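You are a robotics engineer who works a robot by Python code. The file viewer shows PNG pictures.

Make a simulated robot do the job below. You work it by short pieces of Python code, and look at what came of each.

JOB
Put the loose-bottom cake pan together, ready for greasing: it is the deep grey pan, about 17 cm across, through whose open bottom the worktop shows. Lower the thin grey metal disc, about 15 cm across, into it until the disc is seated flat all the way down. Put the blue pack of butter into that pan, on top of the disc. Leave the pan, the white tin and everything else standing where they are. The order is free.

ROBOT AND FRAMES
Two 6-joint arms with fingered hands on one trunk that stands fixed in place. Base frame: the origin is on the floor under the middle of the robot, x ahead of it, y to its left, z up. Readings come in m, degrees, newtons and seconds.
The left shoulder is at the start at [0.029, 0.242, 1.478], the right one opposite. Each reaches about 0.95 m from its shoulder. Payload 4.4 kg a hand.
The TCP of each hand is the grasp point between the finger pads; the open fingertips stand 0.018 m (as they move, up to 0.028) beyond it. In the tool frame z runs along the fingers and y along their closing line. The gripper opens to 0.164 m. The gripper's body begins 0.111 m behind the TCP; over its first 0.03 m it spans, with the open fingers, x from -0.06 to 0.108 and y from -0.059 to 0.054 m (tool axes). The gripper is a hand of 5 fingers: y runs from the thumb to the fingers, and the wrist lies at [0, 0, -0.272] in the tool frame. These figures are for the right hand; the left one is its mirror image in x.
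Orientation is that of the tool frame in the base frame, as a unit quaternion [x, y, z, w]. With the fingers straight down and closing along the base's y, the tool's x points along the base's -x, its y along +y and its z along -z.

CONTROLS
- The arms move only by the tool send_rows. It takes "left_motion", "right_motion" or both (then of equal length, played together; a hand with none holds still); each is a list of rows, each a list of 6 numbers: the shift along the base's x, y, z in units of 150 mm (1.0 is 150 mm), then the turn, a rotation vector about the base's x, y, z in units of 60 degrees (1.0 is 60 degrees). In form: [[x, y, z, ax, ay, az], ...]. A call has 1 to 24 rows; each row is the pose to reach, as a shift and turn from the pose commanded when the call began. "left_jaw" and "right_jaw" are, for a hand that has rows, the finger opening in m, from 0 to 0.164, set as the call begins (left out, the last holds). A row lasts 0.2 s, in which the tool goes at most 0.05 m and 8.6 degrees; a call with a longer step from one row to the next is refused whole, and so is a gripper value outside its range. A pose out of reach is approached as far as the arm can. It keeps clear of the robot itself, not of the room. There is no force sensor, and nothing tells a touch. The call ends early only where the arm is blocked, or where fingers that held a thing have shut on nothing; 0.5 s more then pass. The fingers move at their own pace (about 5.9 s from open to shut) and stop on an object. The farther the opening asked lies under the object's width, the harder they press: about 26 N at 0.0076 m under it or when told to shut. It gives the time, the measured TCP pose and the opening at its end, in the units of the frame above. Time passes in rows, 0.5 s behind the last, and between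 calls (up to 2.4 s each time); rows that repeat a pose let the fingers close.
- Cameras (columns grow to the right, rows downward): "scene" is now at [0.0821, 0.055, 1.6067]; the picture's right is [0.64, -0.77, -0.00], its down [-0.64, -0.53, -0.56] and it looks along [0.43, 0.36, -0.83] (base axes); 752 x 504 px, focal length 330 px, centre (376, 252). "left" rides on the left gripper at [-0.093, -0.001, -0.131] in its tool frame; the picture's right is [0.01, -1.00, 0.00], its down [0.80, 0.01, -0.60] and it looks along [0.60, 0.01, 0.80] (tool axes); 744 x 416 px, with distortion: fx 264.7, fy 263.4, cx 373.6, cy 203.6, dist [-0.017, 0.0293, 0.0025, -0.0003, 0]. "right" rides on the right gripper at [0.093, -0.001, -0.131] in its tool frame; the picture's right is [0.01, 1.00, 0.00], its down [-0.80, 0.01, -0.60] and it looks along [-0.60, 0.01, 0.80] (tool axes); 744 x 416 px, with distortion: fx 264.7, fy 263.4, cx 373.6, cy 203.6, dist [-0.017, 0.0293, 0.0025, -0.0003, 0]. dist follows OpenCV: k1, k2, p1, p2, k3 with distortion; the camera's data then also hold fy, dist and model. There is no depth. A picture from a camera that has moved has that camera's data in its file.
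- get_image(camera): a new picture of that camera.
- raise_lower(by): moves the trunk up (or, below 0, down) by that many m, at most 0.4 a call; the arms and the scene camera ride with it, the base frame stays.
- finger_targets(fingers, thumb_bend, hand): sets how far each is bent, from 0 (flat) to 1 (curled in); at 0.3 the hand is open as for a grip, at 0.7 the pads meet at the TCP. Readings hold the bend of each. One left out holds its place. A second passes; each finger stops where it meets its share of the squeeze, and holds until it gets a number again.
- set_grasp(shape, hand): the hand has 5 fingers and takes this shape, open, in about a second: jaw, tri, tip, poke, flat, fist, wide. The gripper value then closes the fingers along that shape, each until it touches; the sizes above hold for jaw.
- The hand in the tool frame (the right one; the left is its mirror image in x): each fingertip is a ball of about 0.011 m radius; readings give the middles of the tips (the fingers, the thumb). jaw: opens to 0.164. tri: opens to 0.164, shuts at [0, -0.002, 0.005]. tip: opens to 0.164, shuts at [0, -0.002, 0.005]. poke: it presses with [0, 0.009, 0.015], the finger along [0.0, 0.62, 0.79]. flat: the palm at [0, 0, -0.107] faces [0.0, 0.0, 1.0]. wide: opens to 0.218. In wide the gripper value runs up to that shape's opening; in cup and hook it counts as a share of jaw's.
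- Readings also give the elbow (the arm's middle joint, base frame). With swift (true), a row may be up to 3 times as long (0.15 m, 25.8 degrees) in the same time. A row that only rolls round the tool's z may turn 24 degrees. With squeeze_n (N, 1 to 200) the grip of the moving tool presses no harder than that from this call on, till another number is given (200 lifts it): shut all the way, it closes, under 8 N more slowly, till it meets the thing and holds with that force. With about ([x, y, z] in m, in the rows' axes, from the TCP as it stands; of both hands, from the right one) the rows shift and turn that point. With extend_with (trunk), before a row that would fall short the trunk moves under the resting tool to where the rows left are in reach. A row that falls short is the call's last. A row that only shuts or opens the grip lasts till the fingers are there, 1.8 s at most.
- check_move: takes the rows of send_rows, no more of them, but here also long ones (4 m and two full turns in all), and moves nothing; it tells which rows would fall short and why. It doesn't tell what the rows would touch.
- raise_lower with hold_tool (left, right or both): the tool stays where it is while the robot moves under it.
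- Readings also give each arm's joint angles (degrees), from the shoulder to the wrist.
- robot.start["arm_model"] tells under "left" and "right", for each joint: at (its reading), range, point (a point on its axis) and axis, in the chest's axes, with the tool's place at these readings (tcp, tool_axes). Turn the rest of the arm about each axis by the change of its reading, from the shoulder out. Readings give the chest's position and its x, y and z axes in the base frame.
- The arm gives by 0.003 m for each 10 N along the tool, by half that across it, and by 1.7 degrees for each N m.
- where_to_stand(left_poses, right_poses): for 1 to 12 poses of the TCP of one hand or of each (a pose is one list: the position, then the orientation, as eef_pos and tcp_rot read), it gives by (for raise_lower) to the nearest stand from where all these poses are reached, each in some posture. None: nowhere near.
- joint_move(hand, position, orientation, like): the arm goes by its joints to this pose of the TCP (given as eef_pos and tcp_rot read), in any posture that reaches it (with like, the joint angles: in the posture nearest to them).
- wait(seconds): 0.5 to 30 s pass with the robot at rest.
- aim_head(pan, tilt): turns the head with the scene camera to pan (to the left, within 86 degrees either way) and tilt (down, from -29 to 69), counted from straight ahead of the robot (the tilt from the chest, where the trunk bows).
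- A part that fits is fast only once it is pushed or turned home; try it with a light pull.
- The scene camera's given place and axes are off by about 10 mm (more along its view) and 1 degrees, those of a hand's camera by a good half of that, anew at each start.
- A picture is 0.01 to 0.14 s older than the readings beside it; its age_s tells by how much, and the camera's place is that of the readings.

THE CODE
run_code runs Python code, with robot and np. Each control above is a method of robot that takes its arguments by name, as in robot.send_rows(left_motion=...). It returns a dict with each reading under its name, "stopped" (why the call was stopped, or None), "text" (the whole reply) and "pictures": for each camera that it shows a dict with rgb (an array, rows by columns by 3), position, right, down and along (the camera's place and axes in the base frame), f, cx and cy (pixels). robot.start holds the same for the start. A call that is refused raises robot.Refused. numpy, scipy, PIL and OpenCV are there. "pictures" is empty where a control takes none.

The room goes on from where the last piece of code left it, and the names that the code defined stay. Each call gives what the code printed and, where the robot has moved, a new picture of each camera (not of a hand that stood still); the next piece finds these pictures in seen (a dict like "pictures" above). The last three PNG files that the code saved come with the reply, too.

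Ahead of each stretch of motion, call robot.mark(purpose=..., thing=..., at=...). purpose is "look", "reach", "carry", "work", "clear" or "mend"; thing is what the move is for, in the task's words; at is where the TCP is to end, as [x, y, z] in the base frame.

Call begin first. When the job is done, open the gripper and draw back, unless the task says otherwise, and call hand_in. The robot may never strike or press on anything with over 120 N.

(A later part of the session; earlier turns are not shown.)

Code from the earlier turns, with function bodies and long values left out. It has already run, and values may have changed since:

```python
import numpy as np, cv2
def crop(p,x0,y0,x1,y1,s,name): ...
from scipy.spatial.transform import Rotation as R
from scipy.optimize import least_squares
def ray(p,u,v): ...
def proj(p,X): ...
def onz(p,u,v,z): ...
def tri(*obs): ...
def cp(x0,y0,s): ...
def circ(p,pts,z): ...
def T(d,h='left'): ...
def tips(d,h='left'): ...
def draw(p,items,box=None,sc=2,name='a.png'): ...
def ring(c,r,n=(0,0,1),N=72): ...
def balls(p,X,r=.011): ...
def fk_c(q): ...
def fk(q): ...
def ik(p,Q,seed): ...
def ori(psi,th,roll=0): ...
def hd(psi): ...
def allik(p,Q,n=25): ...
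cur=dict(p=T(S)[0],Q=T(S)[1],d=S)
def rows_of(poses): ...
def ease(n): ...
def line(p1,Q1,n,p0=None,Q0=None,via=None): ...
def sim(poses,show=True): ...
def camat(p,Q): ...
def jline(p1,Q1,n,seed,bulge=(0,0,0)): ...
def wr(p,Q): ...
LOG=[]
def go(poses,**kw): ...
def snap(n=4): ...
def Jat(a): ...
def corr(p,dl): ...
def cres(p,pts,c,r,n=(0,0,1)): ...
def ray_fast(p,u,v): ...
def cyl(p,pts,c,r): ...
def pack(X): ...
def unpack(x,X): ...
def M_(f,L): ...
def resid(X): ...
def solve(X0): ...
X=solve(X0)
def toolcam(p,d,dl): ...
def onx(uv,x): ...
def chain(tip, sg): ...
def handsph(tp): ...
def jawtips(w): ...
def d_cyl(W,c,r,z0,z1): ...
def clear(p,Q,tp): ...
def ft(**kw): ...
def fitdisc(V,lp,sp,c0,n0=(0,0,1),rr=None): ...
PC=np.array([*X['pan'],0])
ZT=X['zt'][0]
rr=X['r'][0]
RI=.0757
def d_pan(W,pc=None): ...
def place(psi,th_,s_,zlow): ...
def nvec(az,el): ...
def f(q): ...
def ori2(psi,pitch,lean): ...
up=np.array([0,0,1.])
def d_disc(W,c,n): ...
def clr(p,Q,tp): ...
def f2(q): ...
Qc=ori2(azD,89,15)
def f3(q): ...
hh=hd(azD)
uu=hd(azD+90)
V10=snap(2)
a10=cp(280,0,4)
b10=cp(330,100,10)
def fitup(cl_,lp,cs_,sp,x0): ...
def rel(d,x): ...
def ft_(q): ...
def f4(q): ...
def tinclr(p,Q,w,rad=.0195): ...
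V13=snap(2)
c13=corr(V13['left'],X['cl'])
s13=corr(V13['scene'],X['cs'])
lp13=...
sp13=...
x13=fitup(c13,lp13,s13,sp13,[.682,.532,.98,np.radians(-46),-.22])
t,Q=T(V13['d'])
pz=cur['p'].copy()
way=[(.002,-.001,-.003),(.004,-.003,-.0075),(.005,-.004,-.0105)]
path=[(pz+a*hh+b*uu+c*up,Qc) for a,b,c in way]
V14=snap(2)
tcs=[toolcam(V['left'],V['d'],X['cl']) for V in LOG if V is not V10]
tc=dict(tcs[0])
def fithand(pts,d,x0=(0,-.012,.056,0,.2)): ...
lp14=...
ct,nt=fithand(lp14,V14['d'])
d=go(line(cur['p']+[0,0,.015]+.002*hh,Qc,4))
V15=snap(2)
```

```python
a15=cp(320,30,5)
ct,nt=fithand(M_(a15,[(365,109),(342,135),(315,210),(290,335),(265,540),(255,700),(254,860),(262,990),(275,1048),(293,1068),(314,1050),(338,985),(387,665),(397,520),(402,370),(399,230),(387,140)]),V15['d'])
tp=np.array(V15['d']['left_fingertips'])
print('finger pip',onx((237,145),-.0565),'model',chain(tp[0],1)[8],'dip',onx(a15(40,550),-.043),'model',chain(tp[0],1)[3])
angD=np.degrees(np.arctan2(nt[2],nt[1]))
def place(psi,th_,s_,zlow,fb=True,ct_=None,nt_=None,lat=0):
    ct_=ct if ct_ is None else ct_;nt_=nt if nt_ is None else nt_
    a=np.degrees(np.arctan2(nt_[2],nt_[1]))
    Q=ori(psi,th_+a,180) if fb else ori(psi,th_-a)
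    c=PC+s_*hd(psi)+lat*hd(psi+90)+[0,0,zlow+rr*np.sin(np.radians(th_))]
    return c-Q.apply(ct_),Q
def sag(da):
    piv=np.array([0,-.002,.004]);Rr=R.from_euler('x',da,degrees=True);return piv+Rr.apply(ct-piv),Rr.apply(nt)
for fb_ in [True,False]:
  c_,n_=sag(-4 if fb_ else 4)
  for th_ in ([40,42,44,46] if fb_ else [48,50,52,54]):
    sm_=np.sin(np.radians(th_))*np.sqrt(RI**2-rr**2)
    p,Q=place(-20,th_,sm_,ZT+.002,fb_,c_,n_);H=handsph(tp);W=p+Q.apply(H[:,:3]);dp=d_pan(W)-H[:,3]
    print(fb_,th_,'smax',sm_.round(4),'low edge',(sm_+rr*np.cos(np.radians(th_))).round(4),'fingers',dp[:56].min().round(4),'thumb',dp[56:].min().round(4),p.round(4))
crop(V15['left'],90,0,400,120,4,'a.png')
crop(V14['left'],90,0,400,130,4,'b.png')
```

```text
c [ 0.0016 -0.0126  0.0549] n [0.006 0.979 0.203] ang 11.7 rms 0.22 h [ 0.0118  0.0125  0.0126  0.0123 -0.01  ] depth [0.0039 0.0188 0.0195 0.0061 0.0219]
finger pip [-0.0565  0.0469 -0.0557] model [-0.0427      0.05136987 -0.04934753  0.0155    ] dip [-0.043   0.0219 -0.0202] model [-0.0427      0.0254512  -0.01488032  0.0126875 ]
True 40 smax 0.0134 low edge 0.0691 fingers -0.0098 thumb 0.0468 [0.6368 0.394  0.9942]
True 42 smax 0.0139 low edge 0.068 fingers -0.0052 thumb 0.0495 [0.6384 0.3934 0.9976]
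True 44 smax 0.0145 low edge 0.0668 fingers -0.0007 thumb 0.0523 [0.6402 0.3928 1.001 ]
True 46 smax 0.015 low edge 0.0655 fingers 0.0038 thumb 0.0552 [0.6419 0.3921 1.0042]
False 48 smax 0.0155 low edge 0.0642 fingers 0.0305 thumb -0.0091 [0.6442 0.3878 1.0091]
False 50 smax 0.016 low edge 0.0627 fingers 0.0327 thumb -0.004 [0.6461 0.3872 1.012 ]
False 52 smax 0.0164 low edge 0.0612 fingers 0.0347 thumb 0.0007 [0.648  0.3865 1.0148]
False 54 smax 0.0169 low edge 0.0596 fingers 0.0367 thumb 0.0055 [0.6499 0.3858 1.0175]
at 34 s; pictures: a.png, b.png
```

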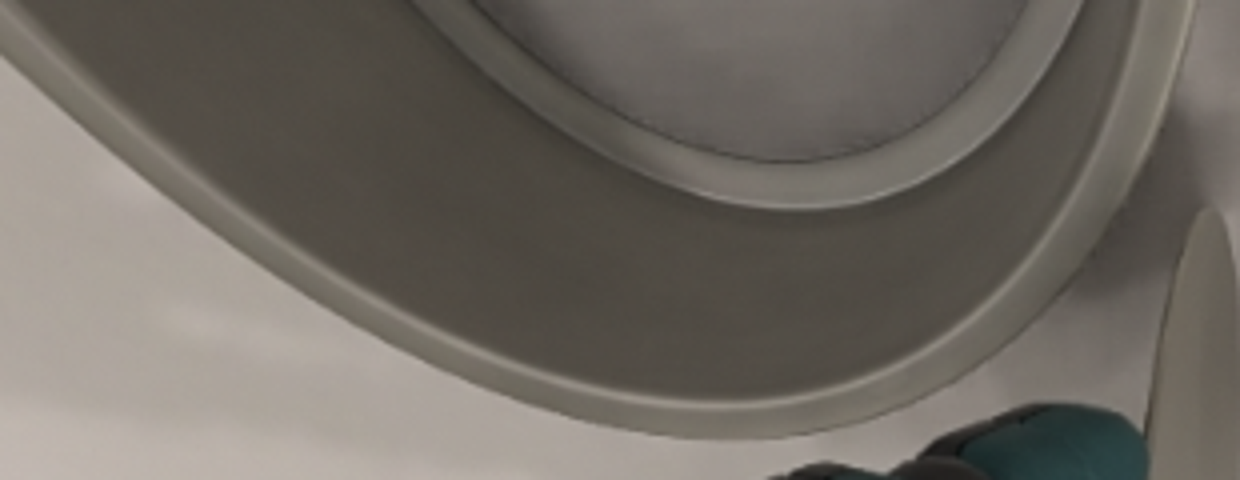

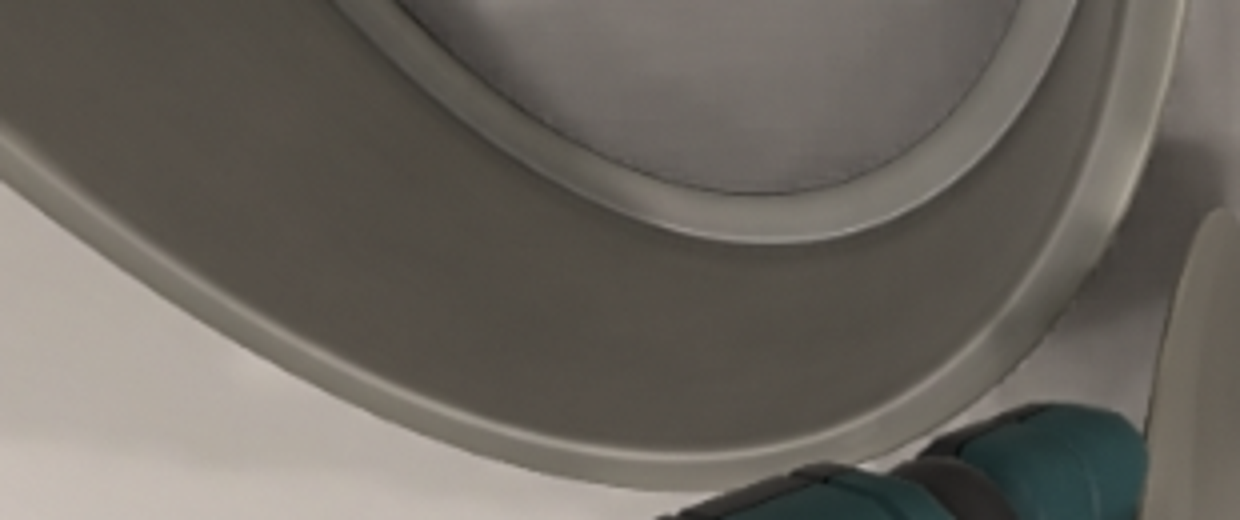

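```python
ap=cp(90,0,4)
OB=[(V15,dict(hole=M_(ap,[(480,8),(560,77),(660,133),(790,161),(880,145),(960,98),(1020,20)]),led=M_(ap,[(420,10),(500,87),(600,155),(700,195),(800,209),(900,193),(980,145),(1045,70),(1078,10)]),
   rin=M_(ap,[(40,10),(150,117),(300,238),(450,330),(600,385),(730,399),(860,372),(960,313),(1050,215),(1110,110),(1140,15)]),rout=M_(ap,[(10,68),(150,185),(300,288),(450,368),(600,423),(730,439),(860,420),(980,355),(1080,258),(1150,140),(1195,15)]))),
    (V14,dict(hole=M_(ap,[(405,8),(500,95),(620,165),(760,193),(860,173),(950,110),(1012,15)]),led=M_(ap,[(340,10),(440,105),(550,183),(660,229),(770,243),(880,222),(970,165),(1035,88),(1073,10)]),
   rin=M_(ap,[(10,122),(150,240),(300,340),(450,410),(660,451),(820,420),(940,343),(1040,225),(1100,110),(1126,15)]),rout=M_(ap,[(10,187),(150,293),(300,383),(450,450),(650,491),(920,412),(1030,318),(1110,208),(1165,90),(1185,10)])))]
for V,ob in OB:
    c=corr(V['left'],X['cl'])
    print('hole',circ(c,ob['hole'],ZT+.001),'ledge',circ(c,ob['led'],ZT+.002))
    for z in [.983,.986,.989]: print(z,circ(c,ob['rin'],z),circ(c,ob['rout'],z))
```

```text
hole (array([0.6637, 0.3812, 0.0665]), np.float64(0.0002)) ledge (array([0.6651, 0.3816, 0.0746]), np.float64(0.0003))
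0.983 (array([0.6652, 0.3823, 0.0781]), np.float64(0.0009)) (array([0.6649, 0.3798, 0.0879]), np.float64(0.0007))
0.986 (array([0.664 , 0.383 , 0.0768]), np.float64(0.0009)) (array([0.6637, 0.3804, 0.0864]), np.float64(0.0007))
0.989 (array([0.6628, 0.3836, 0.0755]), np.float64(0.0009)) (array([0.6625, 0.3811, 0.085 ]), np.float64(0.0006))
hole (array([0.6656, 0.3815, 0.0652]), np.float64(0.0003)) ledge (array([0.6658, 0.3812, 0.0747]), np.float64(0.0005))
0.983 (array([0.666 , 0.38  , 0.0792]), np.float64(0.0017)) (array([0.6661, 0.3781, 0.0882]), np.float64(0.0019))
0.986 (array([0.6646, 0.3808, 0.0778]), np.float64(0.0017)) (array([0.6647, 0.3789, 0.0866]), np.float64(0.0018))
0.989 (array([0.6633, 0.3815, 0.0763]), np.float64(0.0016)) (array([0.6634, 0.3797, 0.085 ]), np.float64(0.0018))
at 34 s; pictures: none, as the robot has not moved
```

```python
PC=np.array([.6648,.3815,0]);ZR=.986;RI=.0762
c_,n_=sag(-4);psp=-20
ph,Qh=place(psp,44,.009,ZR+.002,True,c_,n_)
p0=cur['p'].copy();p1=p0+.022*hh-.012*uu+[0,0,.078]
qs,_=ik(p1,Qc,cur['d']['left_joint angles']);qe,e=ik(ph,Qh,[20,35,0,85,-125,65,-30]);print(qs.round(0),qe.round(0),e,ph)
lift=line(p1,Qc,5,via=p0+[0,0,.04])
ts=np.linspace(0,1,101);JJ=[fk(qs+(qe-qs)*t)[1] for t in ts];cm=np.r_[0,np.cumsum([np.degrees((b*a.inv()).magnitude()) for a,b in zip(JJ,JJ[1:])])];print(cm[-1])
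n=24;u=np.cumsum(np.r_[.3,.6,.9,[1]*(n-6),.9,.65,.35]);u/=u[-1]
via=np.array([.675,.40,1.15])
turn=[]
for k in u:
    t=np.interp(k*cm[-1],cm,ts);kk=k**.8;turn.append(((1-kk)**2*p1+2*kk*(1-kk)*via+kk*kk*ph,fk(qs+(qe-qs)*t)[1]))
sim(lift[-1:]+turn[:-2]+turn[-1:])
TIN=np.array([.623,.5808])
for p,Q in lift+turn:
    E=np.concatenate([ring(p+Q.apply(ct),k*rr,Q.apply(nt)) for k in (1,.7,.4)]);H=np.r_[handsph(tp),[[-.093,0,-.135,.025]]];W=p+Q.apply(H[:,:3])
    print(d_cyl(E,TIN,.042,.9,1.038).min().round(3),(d_cyl(W,TIN,.042,.9,1.038)-H[:,3]).min().round(3),d_pan(E).min().round(3),np.degrees(np.arccos(abs(Q.apply(nt)[2]))).round(0),end=' | ')
```

```text
[  50.   33.    0.   54. -160.   95.  129.] [  16.   40.    0.   91. -130.   70.  -14.] 1.6958878942304497e-09 [0.63480967 0.39413645 1.07650403]
153.63587450423074
[0.694 0.484 1.127] [  50.   33.    0.   54. -160.   95.  129.] 0.0 step 0.082 0.0
[0.693 0.478 1.128] [  49.   33.    0.   56. -160.   96.  127.] 0.0 step 0.006 2.1
[0.691 0.471 1.13 ] [  48.   33.    0.   59. -159.   96.  124.] 0.0 step 0.008 4.2
[0.688 0.462 1.131] [  46.   33.    0.   63. -158.   97.  119.] 0.0 step 0.009 6.4
[0.686 0.454 1.132] [  44.   33.    0.   66. -157.   97.  113.] 0.0 step 0.009 7.1
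[0.683 0.447 1.132] [  43.   33.    0.   69. -156.   97.  108.] 0.0 step 0.008 7.1
[0.681 0.441 1.132] [  41.   33.    0.   72. -155.   97.  102.] 0.0 step 0.007 7.1
[0.678 0.435 1.131] [  39.   34.    0.   75. -153.   96.   96.] 0.0 step 0.006 7.1
[0.676 0.43  1.13 ] [  38.   34.    0.   77. -152.   95.   90.] 0.0 step 0.006 7.1
[0.673 0.425 1.129] [  36.   34.    0.   79. -151.   95.   83.] 0.0 step 0.006 7.1
[0.671 0.421 1.127] [  35.   34.    0.   81. -150.   93.   77.] 0.0 step 0.005 7.1
[0.668 0.417 1.124] [  33.   35.    0.   83. -148.   92.   71.] 0.0 step 0.005 7.1
[0.665 0.413 1.122] [  32.   35.    0.   84. -147.   91.   64.] 0.0 step 0.005 7.1
[0.663 0.41  1.119] [  30.   35.    0.   86. -146.   89.   58.] 0.0 step 0.005 7.1
[0.66  0.407 1.116] [  29.   36.    0.   87. -144.   88.   51.] 0.0 step 0.005 7.1
[0.657 0.405 1.112] [  27.   36.    0.   88. -143.   86.   44.] 0.0 step 0.005 7.1
[0.655 0.403 1.109] [  26.   37.    0.   89. -142.   84.   37.] 0.0 step 0.005 7.1
[0.652 0.401 1.105] [  24.   37.    0.   90. -140.   82.   30.] 0.0 step 0.005 7.1
[0.649 0.399 1.1  ] [  23.   37.    0.   90. -139.   80.   23.] 0.0 step 0.005 7.1
[0.646 0.398 1.096] [  22.   38.    0.   91. -137.   78.   16.] 0.0 step 0.005 7.1
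[0.643 0.396 1.091] [  20.   38.    0.   91. -135.   76.    8.] 0.0 step 0.006 7.1
[0.64  0.395 1.086] [  19.   39.    0.   91. -134.   74.    1.] 0.0 step 0.006 7.1
[0.638 0.395 1.082] [  18.   39.    0.   91. -132.   72.   -6.] 0.0 step 0.005 6.4
[0.635 0.394 1.077] [  16.   40.    0.   91. -130.   70.  -14.] 0.0 step 0.006 7.1
every row is in reach
left fingertips at the last pose, as now bent (base frame): [[0.645, 0.436, 1.066], [0.635, 0.408, 1.066], [0.625, 0.382, 1.066], [0.615, 0.355, 1.066], [0.645, 0.39, 1.082]]
0.031 0.034 0.013 80.0 | 0.034 0.048 0.016 80.0 | 0.039 0.066 0.02 80.0 | 0.046 0.084 0.025 80.0 | 0.052 0.097 0.03 80.0 | 0.055 0.101 0.029 80.0 | 0.061 0.105 0.028 79.0 | 0.067 0.11 0.027 79.0 | 0.073 0.115 0.027 78.0 | 0.077 0.119 0.026 78.0 | 0.08 0.123 0.025 77.0 | 0.081 0.126 0.025 75.0 | 0.082 0.125 0.024 74.0 | 0.081 0.123 0.024 72.0 | 0.08 0.121 0.023 70.0 | 0.079 0.119 0.023 68.0 | 0.078 0.116 0.022 66.0 | 0.077 0.113 0.022 64.0 | 0.077 0.11 0.021 61.0 | 0.078 0.108 0.02 58.0 | 0.079 0.105 0.019 56.0 | 0.081 0.103 0.019 53.0 | 0.084 0.101 0.018 50.0 | 0.087 0.099 0.017 48.0 | 0.091 0.097 0.016 45.0 | 0.095 0.093 0.014 43.0 | 0.099 0.088 0.013 41.0 | 0.102 0.085 0.012 40.0 | 0.104 0.082 0.012 40.0 |
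at 34 s; pictures: scene
```

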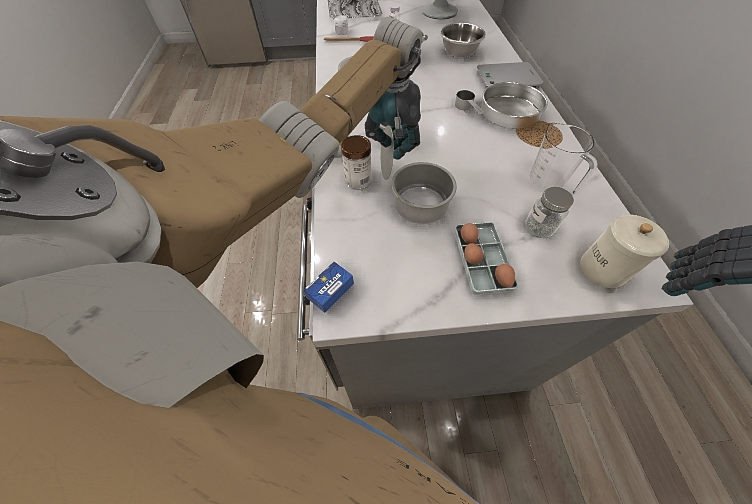

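```python
robot.mark(purpose='carry',thing='thin grey metal disc',at=[.641,.392,1.004])
d=go(lift)
if not d['stopped']: d=go(turn)
robot.get_image(camera='scene');V16=snap(3)
draw(dict(tc,rgb=V16['left']['rgb']),[(ring(ct,rr,nt),(255,0,0))],(300,0,600,280),4,'a.png')
crop(V16['scene'],365,125,470,230,10,'b.png')
```

```text
stopped None t 35.0 pos [0.6948 0.4819 1.127 ] err [ 0.0007 -0.0018  0.    ] [-0.08 -0.04 -0.28] w 0.0001 bend [0.71, 0.71] 
 tips [[-0.0427, 0.0099, 0.0058], [-0.0142, 0.0102, 0.0069], [0.0141, 0.0101, 0.0067], [0.0426, 0.0098, 0.0058], [-0.0005, -0.0121, 0.0031]] 
 q [49.2, 33.7, 0.0, 55.4, -160.0, 94.9, 128.8]
stopped None t 40.8 pos [0.634  0.3939 1.0775] err [-0.0008 -0.0002  0.001 ] [ 0.04  0.13 -0.17] w 0.0001 bend [0.71, 0.71] 
 tips [[-0.0434, 0.0091, 0.0063], [-0.0139, 0.0084, 0.0068], [0.0139, 0.0096, 0.006], [0.0433, 0.0087, 0.0061], [-0.0005, -0.0121, 0.0031]] 
 q [16.3, 39.6, 0.0, 91.3, -130.2, 69.2, -14.7]
at 41 s; pictures: scene, left, a.png, b.png
```

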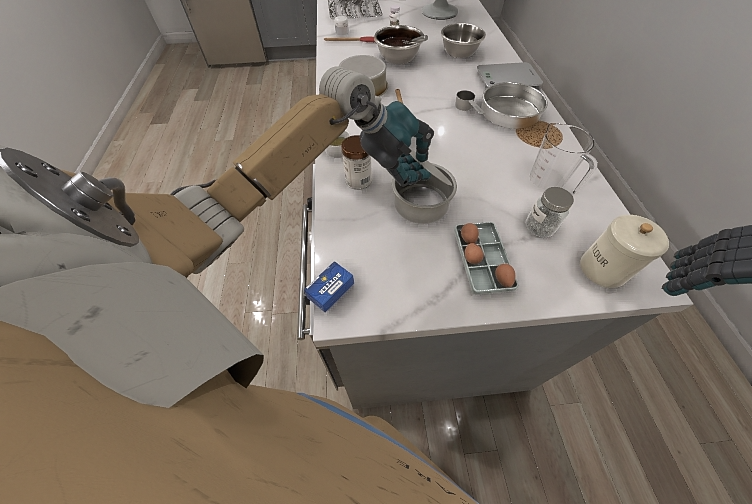

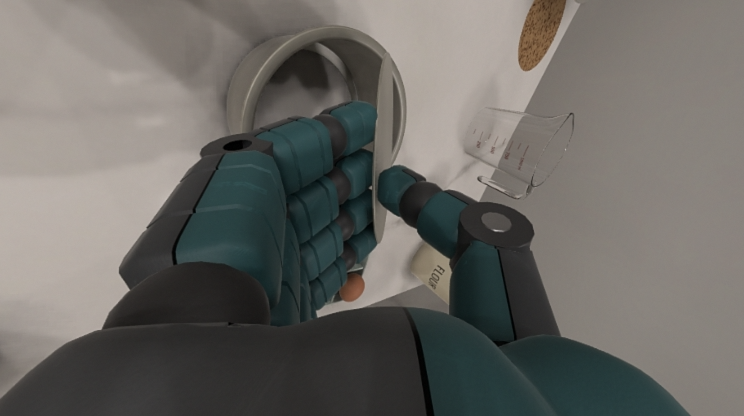

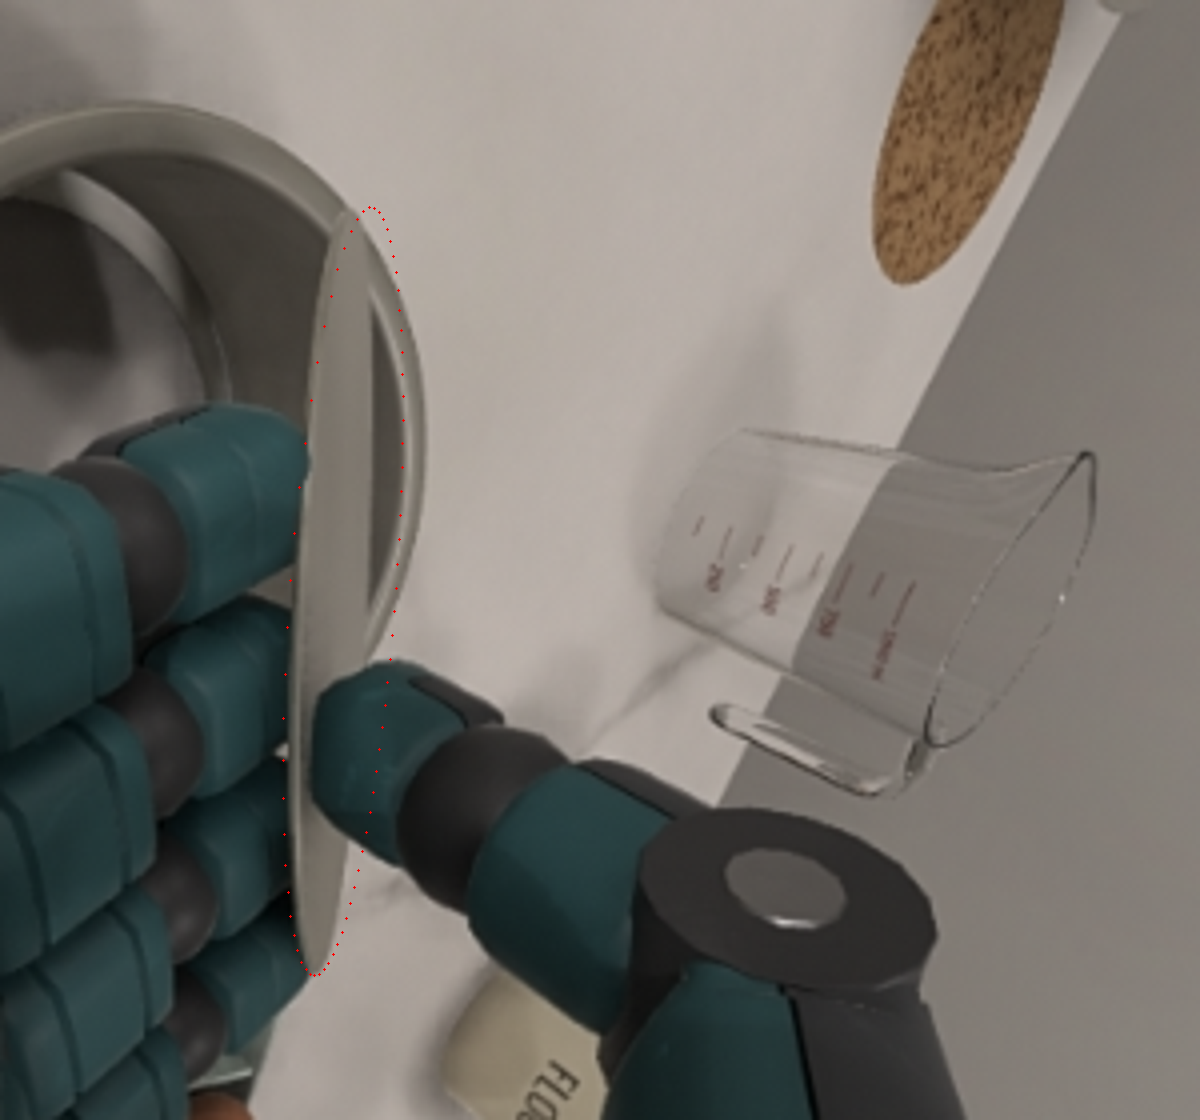

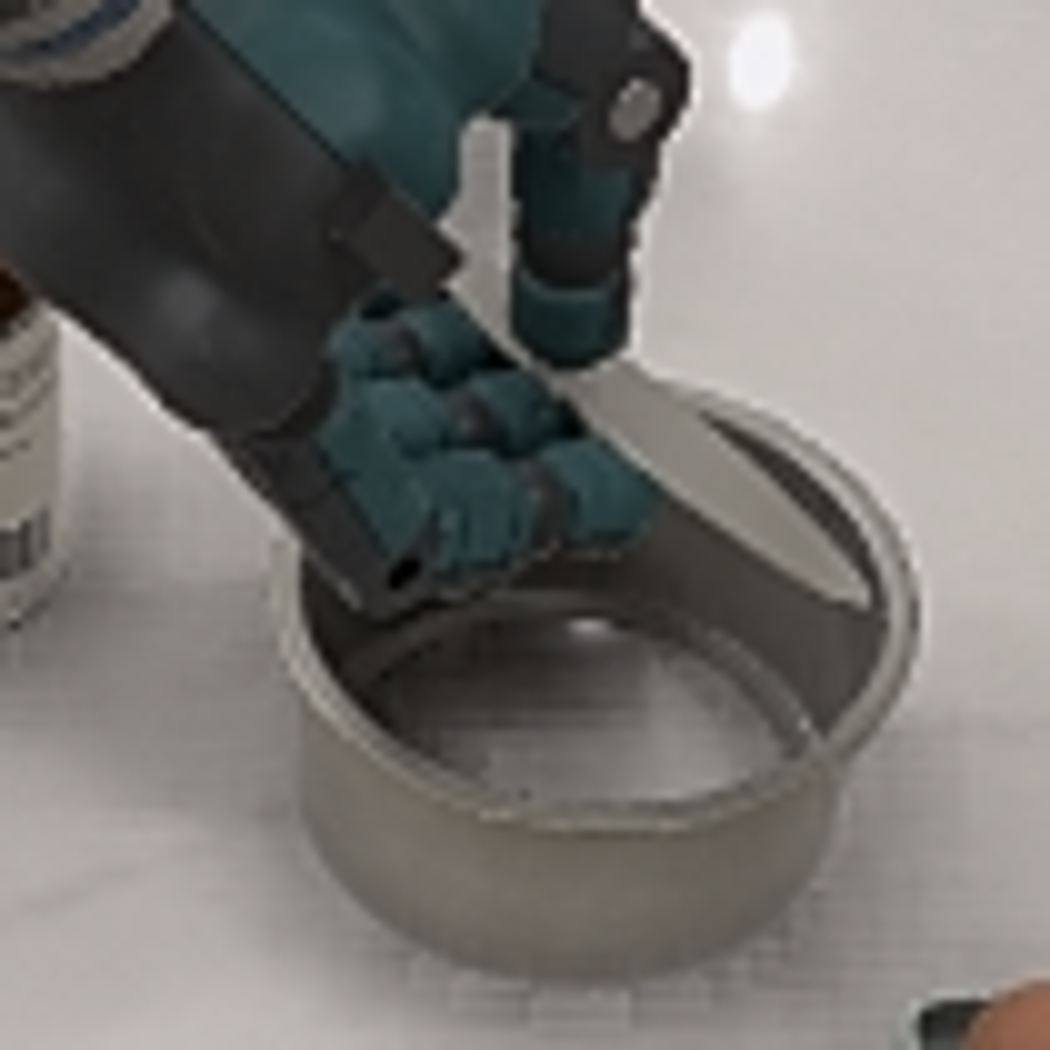

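```python
a16=cp(300,0,4)
ct,nt=fithand(M_(a16,[(349,209),(333,232),(317,305),(306,400),(294,570),(289,700),(290,830),(298,925),(306,960),(316,975),(330,950),(346,870),(363,660),(369,580),(373,460),(372,340)]),V16['d'])
def wcam(V,p=None,Q=None):
    t,Qm=T(V['d']);t=t if p is None else p;Q=Qm if Q is None else Q
    c=dict(tc,rgb=V['left']['rgb']);c['position']=t+Q.apply(tc['position'])
    for k in ['right','down','along']: c[k]=Q.apply(tc[k])
    return c
def state(p,Q,pc=None):
    pc=PC if pc is None else pc
    c=p+Q.apply(ct);n=Q.apply(nt);n=n*np.sign(n[2]);E=ring(c,rr,n,360);lo=E[E[:,2].argmin()];H=handsph(np.array(cur['d']['left_fingertips']));dp=d_pan(p+Q.apply(H[:,:3]),pc)-H[:,3]
    print('s',((c-pc)@hd(psp)).round(4),'lat',((c-pc)@hd(psp+90)).round(4),'tilt',np.degrees(np.arccos(n[2])).round(1),'az',np.degrees(np.arctan2(n[1],n[0])).round(1),'low z',lo[2].round(4),'low r',np.linalg.norm((lo-pc)[:2]).round(4),'max r',np.linalg.norm((E-pc)[:,:2],axis=1).max().round(4),'fingers-rim',dp[:56].min().round(4))
state(*T(V16['d']))
def panrings(pc): return [(ring([*pc[:2],ZR],.077),(0,255,0)),(ring([*pc[:2],ZR],.0865),(0,255,0)),(ring([*pc[:2],ZT+.001],.066),(0,255,255)),(ring([*pc[:2],ZT+.002],.075),(0,255,255))]
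c=wcam(V16);p,Q=T(V16['d'])
draw(c,panrings(PC)+[(ring(p+Q.apply(ct),rr,Q.apply(nt)),(255,0,0))],(215,10,425,190),6,'a.png')
draw(corr(V16['scene'],X['cs']),panrings(PC)+[(ring(p+Q.apply(ct),rr,Q.apply(nt)),(255,0,0))],(365,125,470,230),10,'b.png')
```

```text
c [ 0.0019 -0.0095  0.0557] n [0.012 0.989 0.145] ang 8.3 rms 0.24 h [ 0.0107  0.0105  0.0119  0.0113 -0.0102] depth [0.0041 0.0194 0.0195 0.0066 0.0211]
s 0.0087 lat -0.0009 tilt 43.5 az -19.2 low z 0.9895 low r 0.0615 max r 0.0748 fingers-rim 0.0711
at 41 s; pictures: a.png, b.png
```

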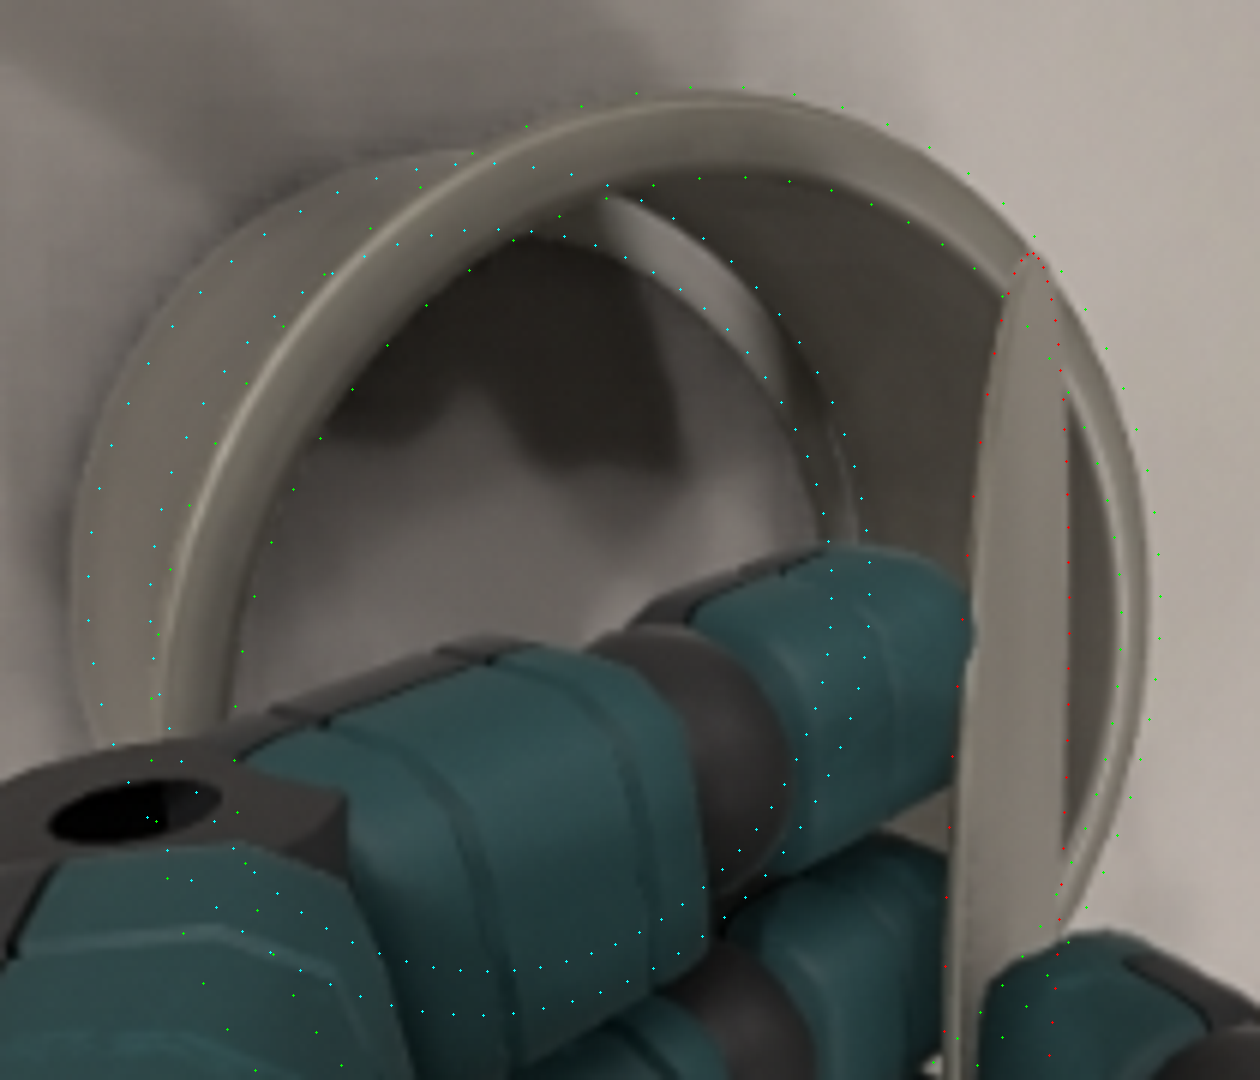

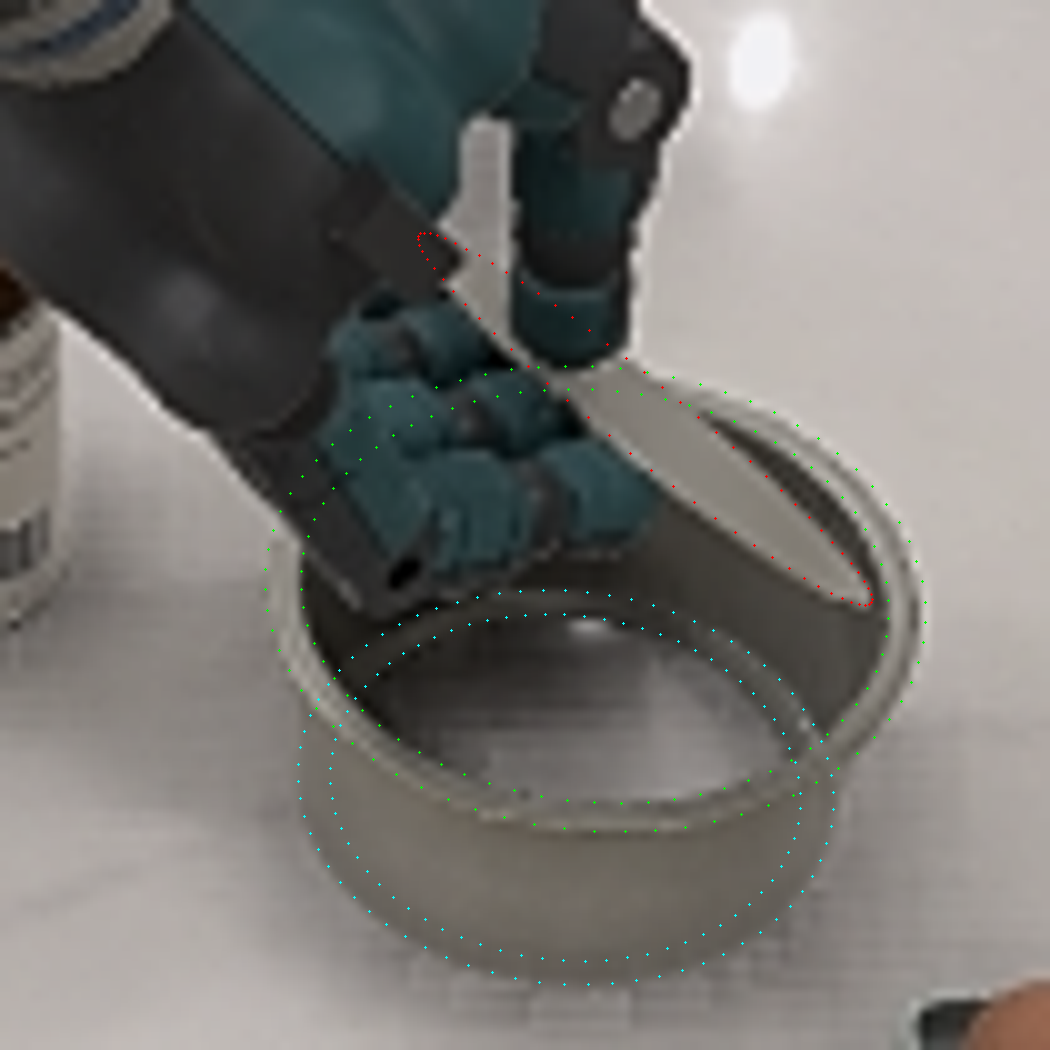

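```python
p2=cur['p']+.0007*hd(psp+90)+[0,0,-.066]
d=go(line(p2,cur['Q'],9));robot.get_image(camera='scene');V17=snap(3)
p,Q=T(V17['d']);state(p,Q)
draw(wcam(V17),panrings(PC)+[(ring(p+Q.apply(ct),rr,Q.apply(nt)),(255,0,0))],(260,0,500,260),5,'a.png')
draw(corr(V17['scene'],X['cs']),panrings(PC)+[(ring(p+Q.apply(ct),rr,Q.apply(nt)),(255,0,0))],(365,125,470,230),10,'b.png')
```

```text
stopped None t 43.0 pos [0.6331 0.3951 1.0097] err [-0.0019  0.0003 -0.0008] [ 0.25  0.02 -0.08] w 0.0001 bend [0.71, 0.71] 
 tips [[-0.0434, 0.0091, 0.0063], [-0.0139, 0.0084, 0.0068], [0.0139, 0.0096, 0.006], [0.0433, 0.0087, 0.0061], [-0.0005, -0.0121, 0.0031]] 
 q [14.7, 34.6, 0.0, 83.8, -132.4, 62.6, -21.6]
s 0.0075 lat 0.0002 tilt 43.5 az -19.3 low z 0.9217 low r 0.0603 max r 0.0737 fingers-rim 0.0056
at 43 s; pictures: scene, left, a.png, b.png
```

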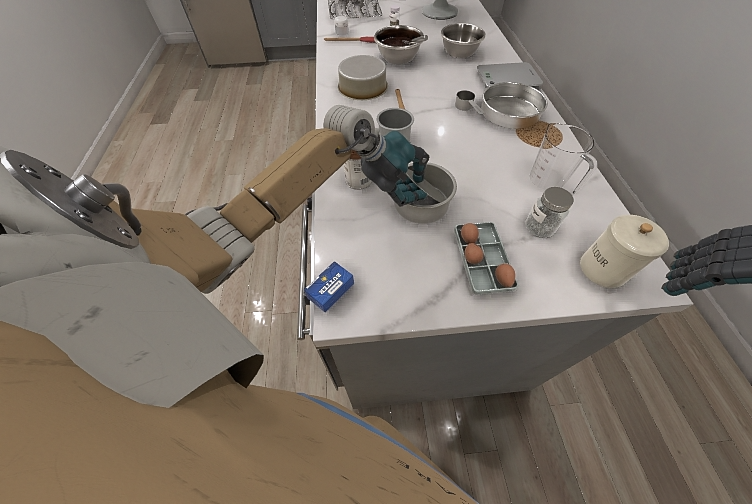

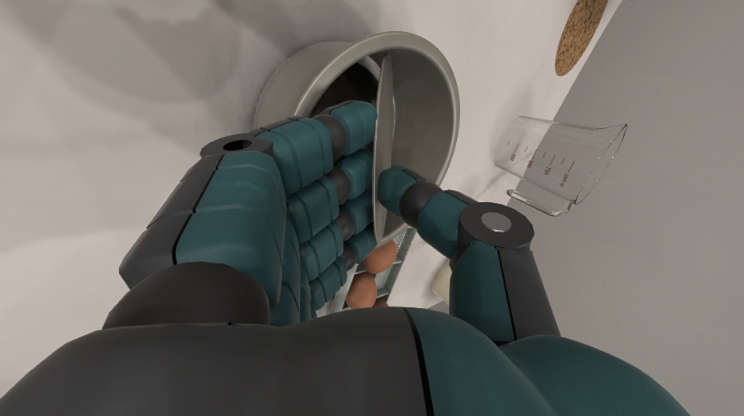

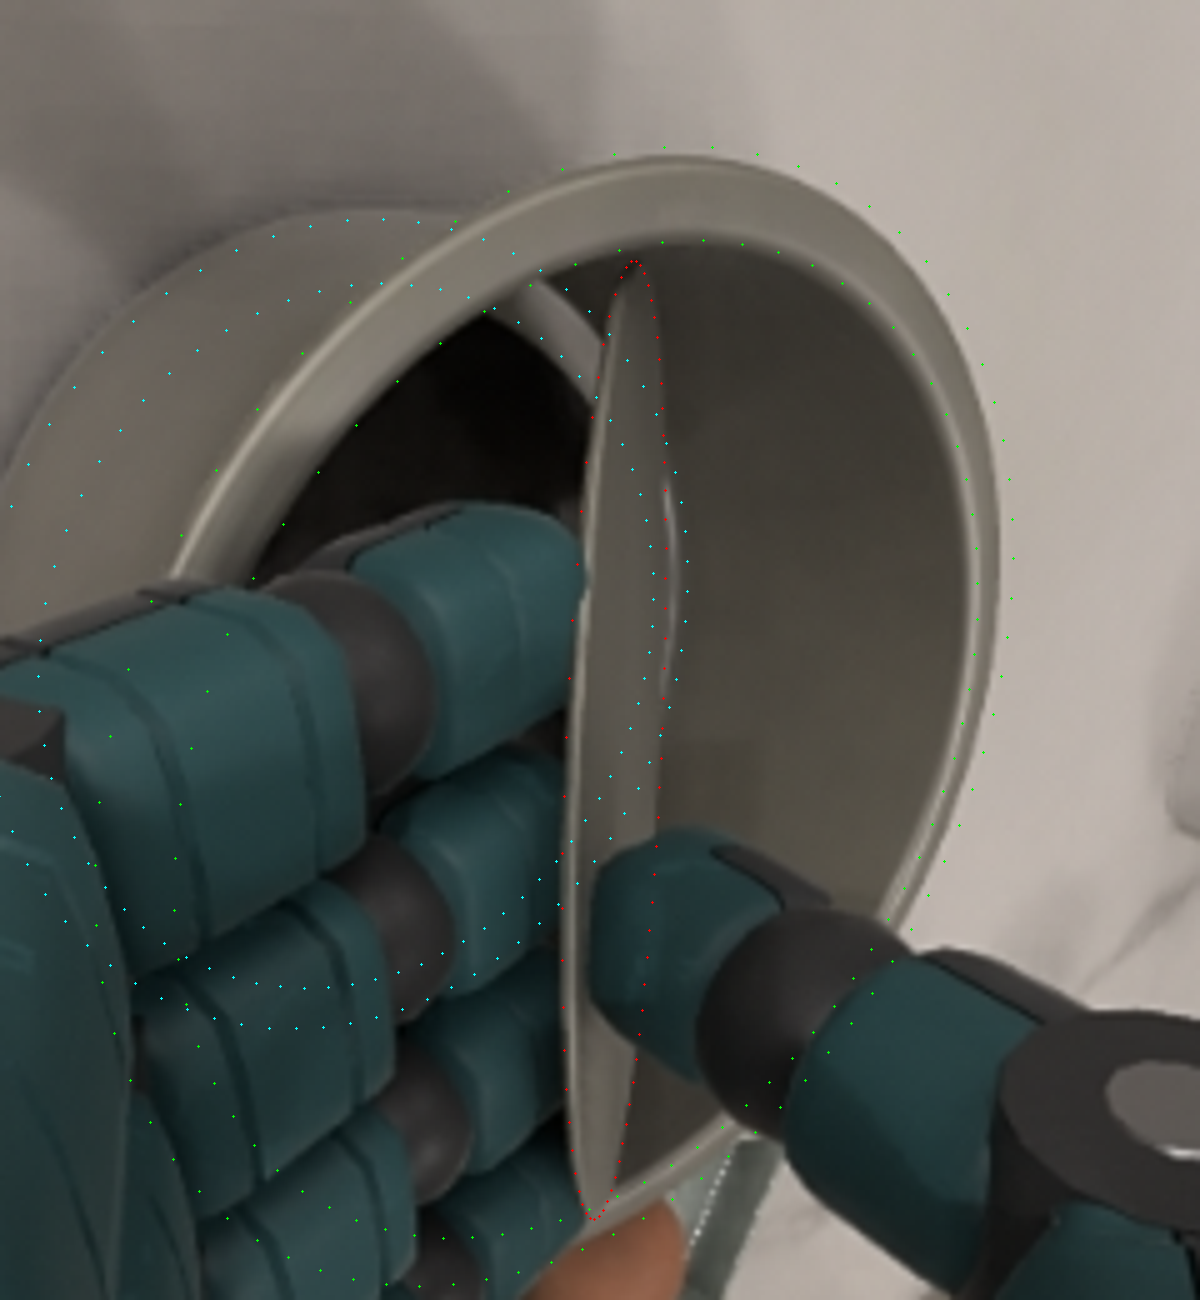

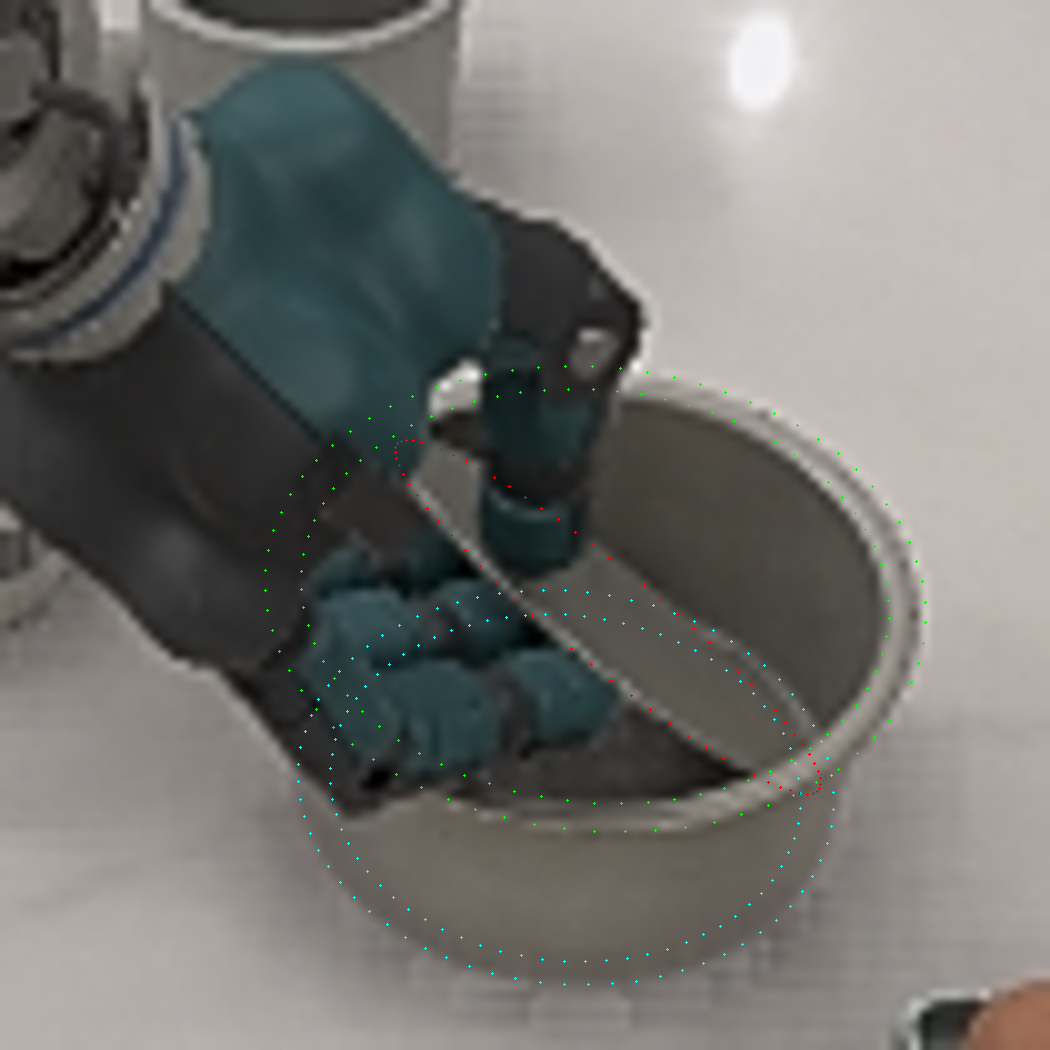

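```python
a17=cp(260,0,5)
ob=dict(rout=M_(a17,[(180,545),(240,440),(330,335),(430,245),(540,183),(680,154),(790,172),(880,232),(950,330),(988,440),(1001,560),(992,690),(960,810),(915,900)]),
 rin=M_(a17,[(275,522),(340,425),(430,338),(530,277),(690,238),(800,260),(880,320),(935,410),(963,520),(966,630),(950,750),(915,850),(885,905)]),
 bot=M_(a17,[(15,450),(80,345),(170,265),(270,218),(370,205)]),led=M_(a17,[(545,280),(595,337),(674,510),(681,580),(676,645)]),hole=M_(a17,[(485,315),(540,350),(585,402)]))
def fitpan(c,ob):
    def f(q):
        x,y,z,H,ro,ri,rb,rl,rh=q
        return np.r_[cres(c,ob['rout'],[x,y,z+H-.0005],ro),cres(c,ob['rin'],[x,y,z+H-.001],ri),cres(c,ob['bot'],[x,y,z+.0005],rb),cres(c,ob['led'],[x,y,z+.0015],rl),cres(c,ob['hole'],[x,y,z+.001],rh),(q[3:]-[.0755,.086,.0765,.0765,.075,.066])/[.001,.0005,.0005,.001,.0007,.0007]*.5]
    o=least_squares(f,[*PC[:2],ZT,.0755,.086,.0765,.0765,.075,.066],x_scale=.01);print(o.x.round(4),o.fun.round(1));return o.x
xp=fitpan(wcam(V17),ob)
def fchain(t):
    t=np.array(t);K=np.array([[0,0,0,.0125],[0,.013,-.0263,.0125],[0,.038,-.062,.0155]]);K[:,:3]+=t
    return np.concatenate([np.linspace(K[0],K[1],8),np.linspace(K[1],K[2],10)])
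PCh=np.array([xp[0],xp[1],0]);ZR_=ZR;ZR=xp[2]+xp[3]-.001
state(*T(V17['d']),PCh)
tp=np.array(cur['d']['left_fingertips']);HF=np.concatenate([fchain(t) for t in tp[:4]])
PC0=PC.copy();PC=PCh
for th_ in [42,43,44,45,46]:
    sm_=np.sin(np.radians(th_))*np.sqrt(.076**2-rr**2);p,Q=place(psp,th_,sm_,xp[2]+.002)
    print(th_,sm_.round(4),(sm_+rr*np.cos(np.radians(th_))).round(4),(d_pan(p+Q.apply(HF[:,:3]))-HF[:,3]).min().round(4),(p-T(V17['d'])[0]).round(4))
```

```text
[0.6651 0.3811 0.9086 0.0762 0.0857 0.0773 0.0769 0.0745 0.0648] [ 0.1  0.   0.9  0.2 -0.3 -0.5 -0.7  0.2  0.7  0.7  0.3 -0.6 -0.9  0.2
  0.3 -0.5 -0.3  0.1  0.1 -0.3 -0.2  0.2  0.4  0.3 -0.5 -0.4  0.4  0.4
 -0.2 -0.2 -0.1  0.  -0.3  1.   0.1 -0.3 -0.3  0.1  0.1  0.4  0.3 -0.3
  0.8  0.2 -0.4 -0.8]
s 0.0071 lat 0.0004 tilt 43.5 az -19.3 low z 0.9217 low r 0.0599 max r 0.0738 fingers-rim 0.0076
42 0.0146 0.0687 -0.0002 [ 0.0061 -0.0026 -0.0136]
43 0.0149 0.0682 0.002 [ 0.007  -0.0029 -0.012 ]
44 0.0152 0.0676 0.0041 [ 0.0079 -0.0032 -0.0103]
45 0.0155 0.0669 0.0061 [ 0.0088 -0.0035 -0.0087]
46 0.0157 0.0663 0.0081 [ 0.0096 -0.0039 -0.0071]
at 43 s; pictures: none, as the robot has not moved
```

```python
pz=cur['p'].copy();fw=hd(psp)
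path=[(pz+a*fw-.0003*hd(psp+90)+[0,0,b],cur['Q']) for a,b in [(.003,-.001),(.0065,-.003),(.0088,-.0055),(.009,-.0085),(.009,-.011)]]
d=go(path);robot.get_image(camera='scene');V18=snap(3)
p,Q=T(V18['d']);state(p,Q)
crop(V18['left'],260,0,500,260,5,'a.png')
draw(wcam(V18),[(ring(p+Q.apply(ct),rr,Q.apply(nt)),(255,0,0))],(350,40,430,170),9,'c.png')
draw(corr(V18['scene'],X['cs']),panrings(PC0)[:2],(365,125,470,230),10,'b.png')
```

```text
stopped None t 44.3 pos [0.6416 0.3897 1.0019] err [-0.0018 -0.0017  0.0024] [ 0.25  0.02 -0.08] w 0.0001 bend [0.71, 0.71] 
 tips [[-0.0434, 0.0091, 0.0063], [-0.0139, 0.0084, 0.0068], [0.0139, 0.0096, 0.006], [0.0433, 0.0087, 0.0061], [-0.0005, -0.0121, 0.0031]] 
 q [15.9, 33.2, 0.0, 81.3, -133.4, 61.7, -22.8]
s 0.0169 lat -0.0017 tilt 43.5 az -19.3 low z 0.9139 low r 0.0697 max r 0.0785 fingers-rim 0.0025
at 44 s; pictures: scene, left, a.png, c.png, b.png
```

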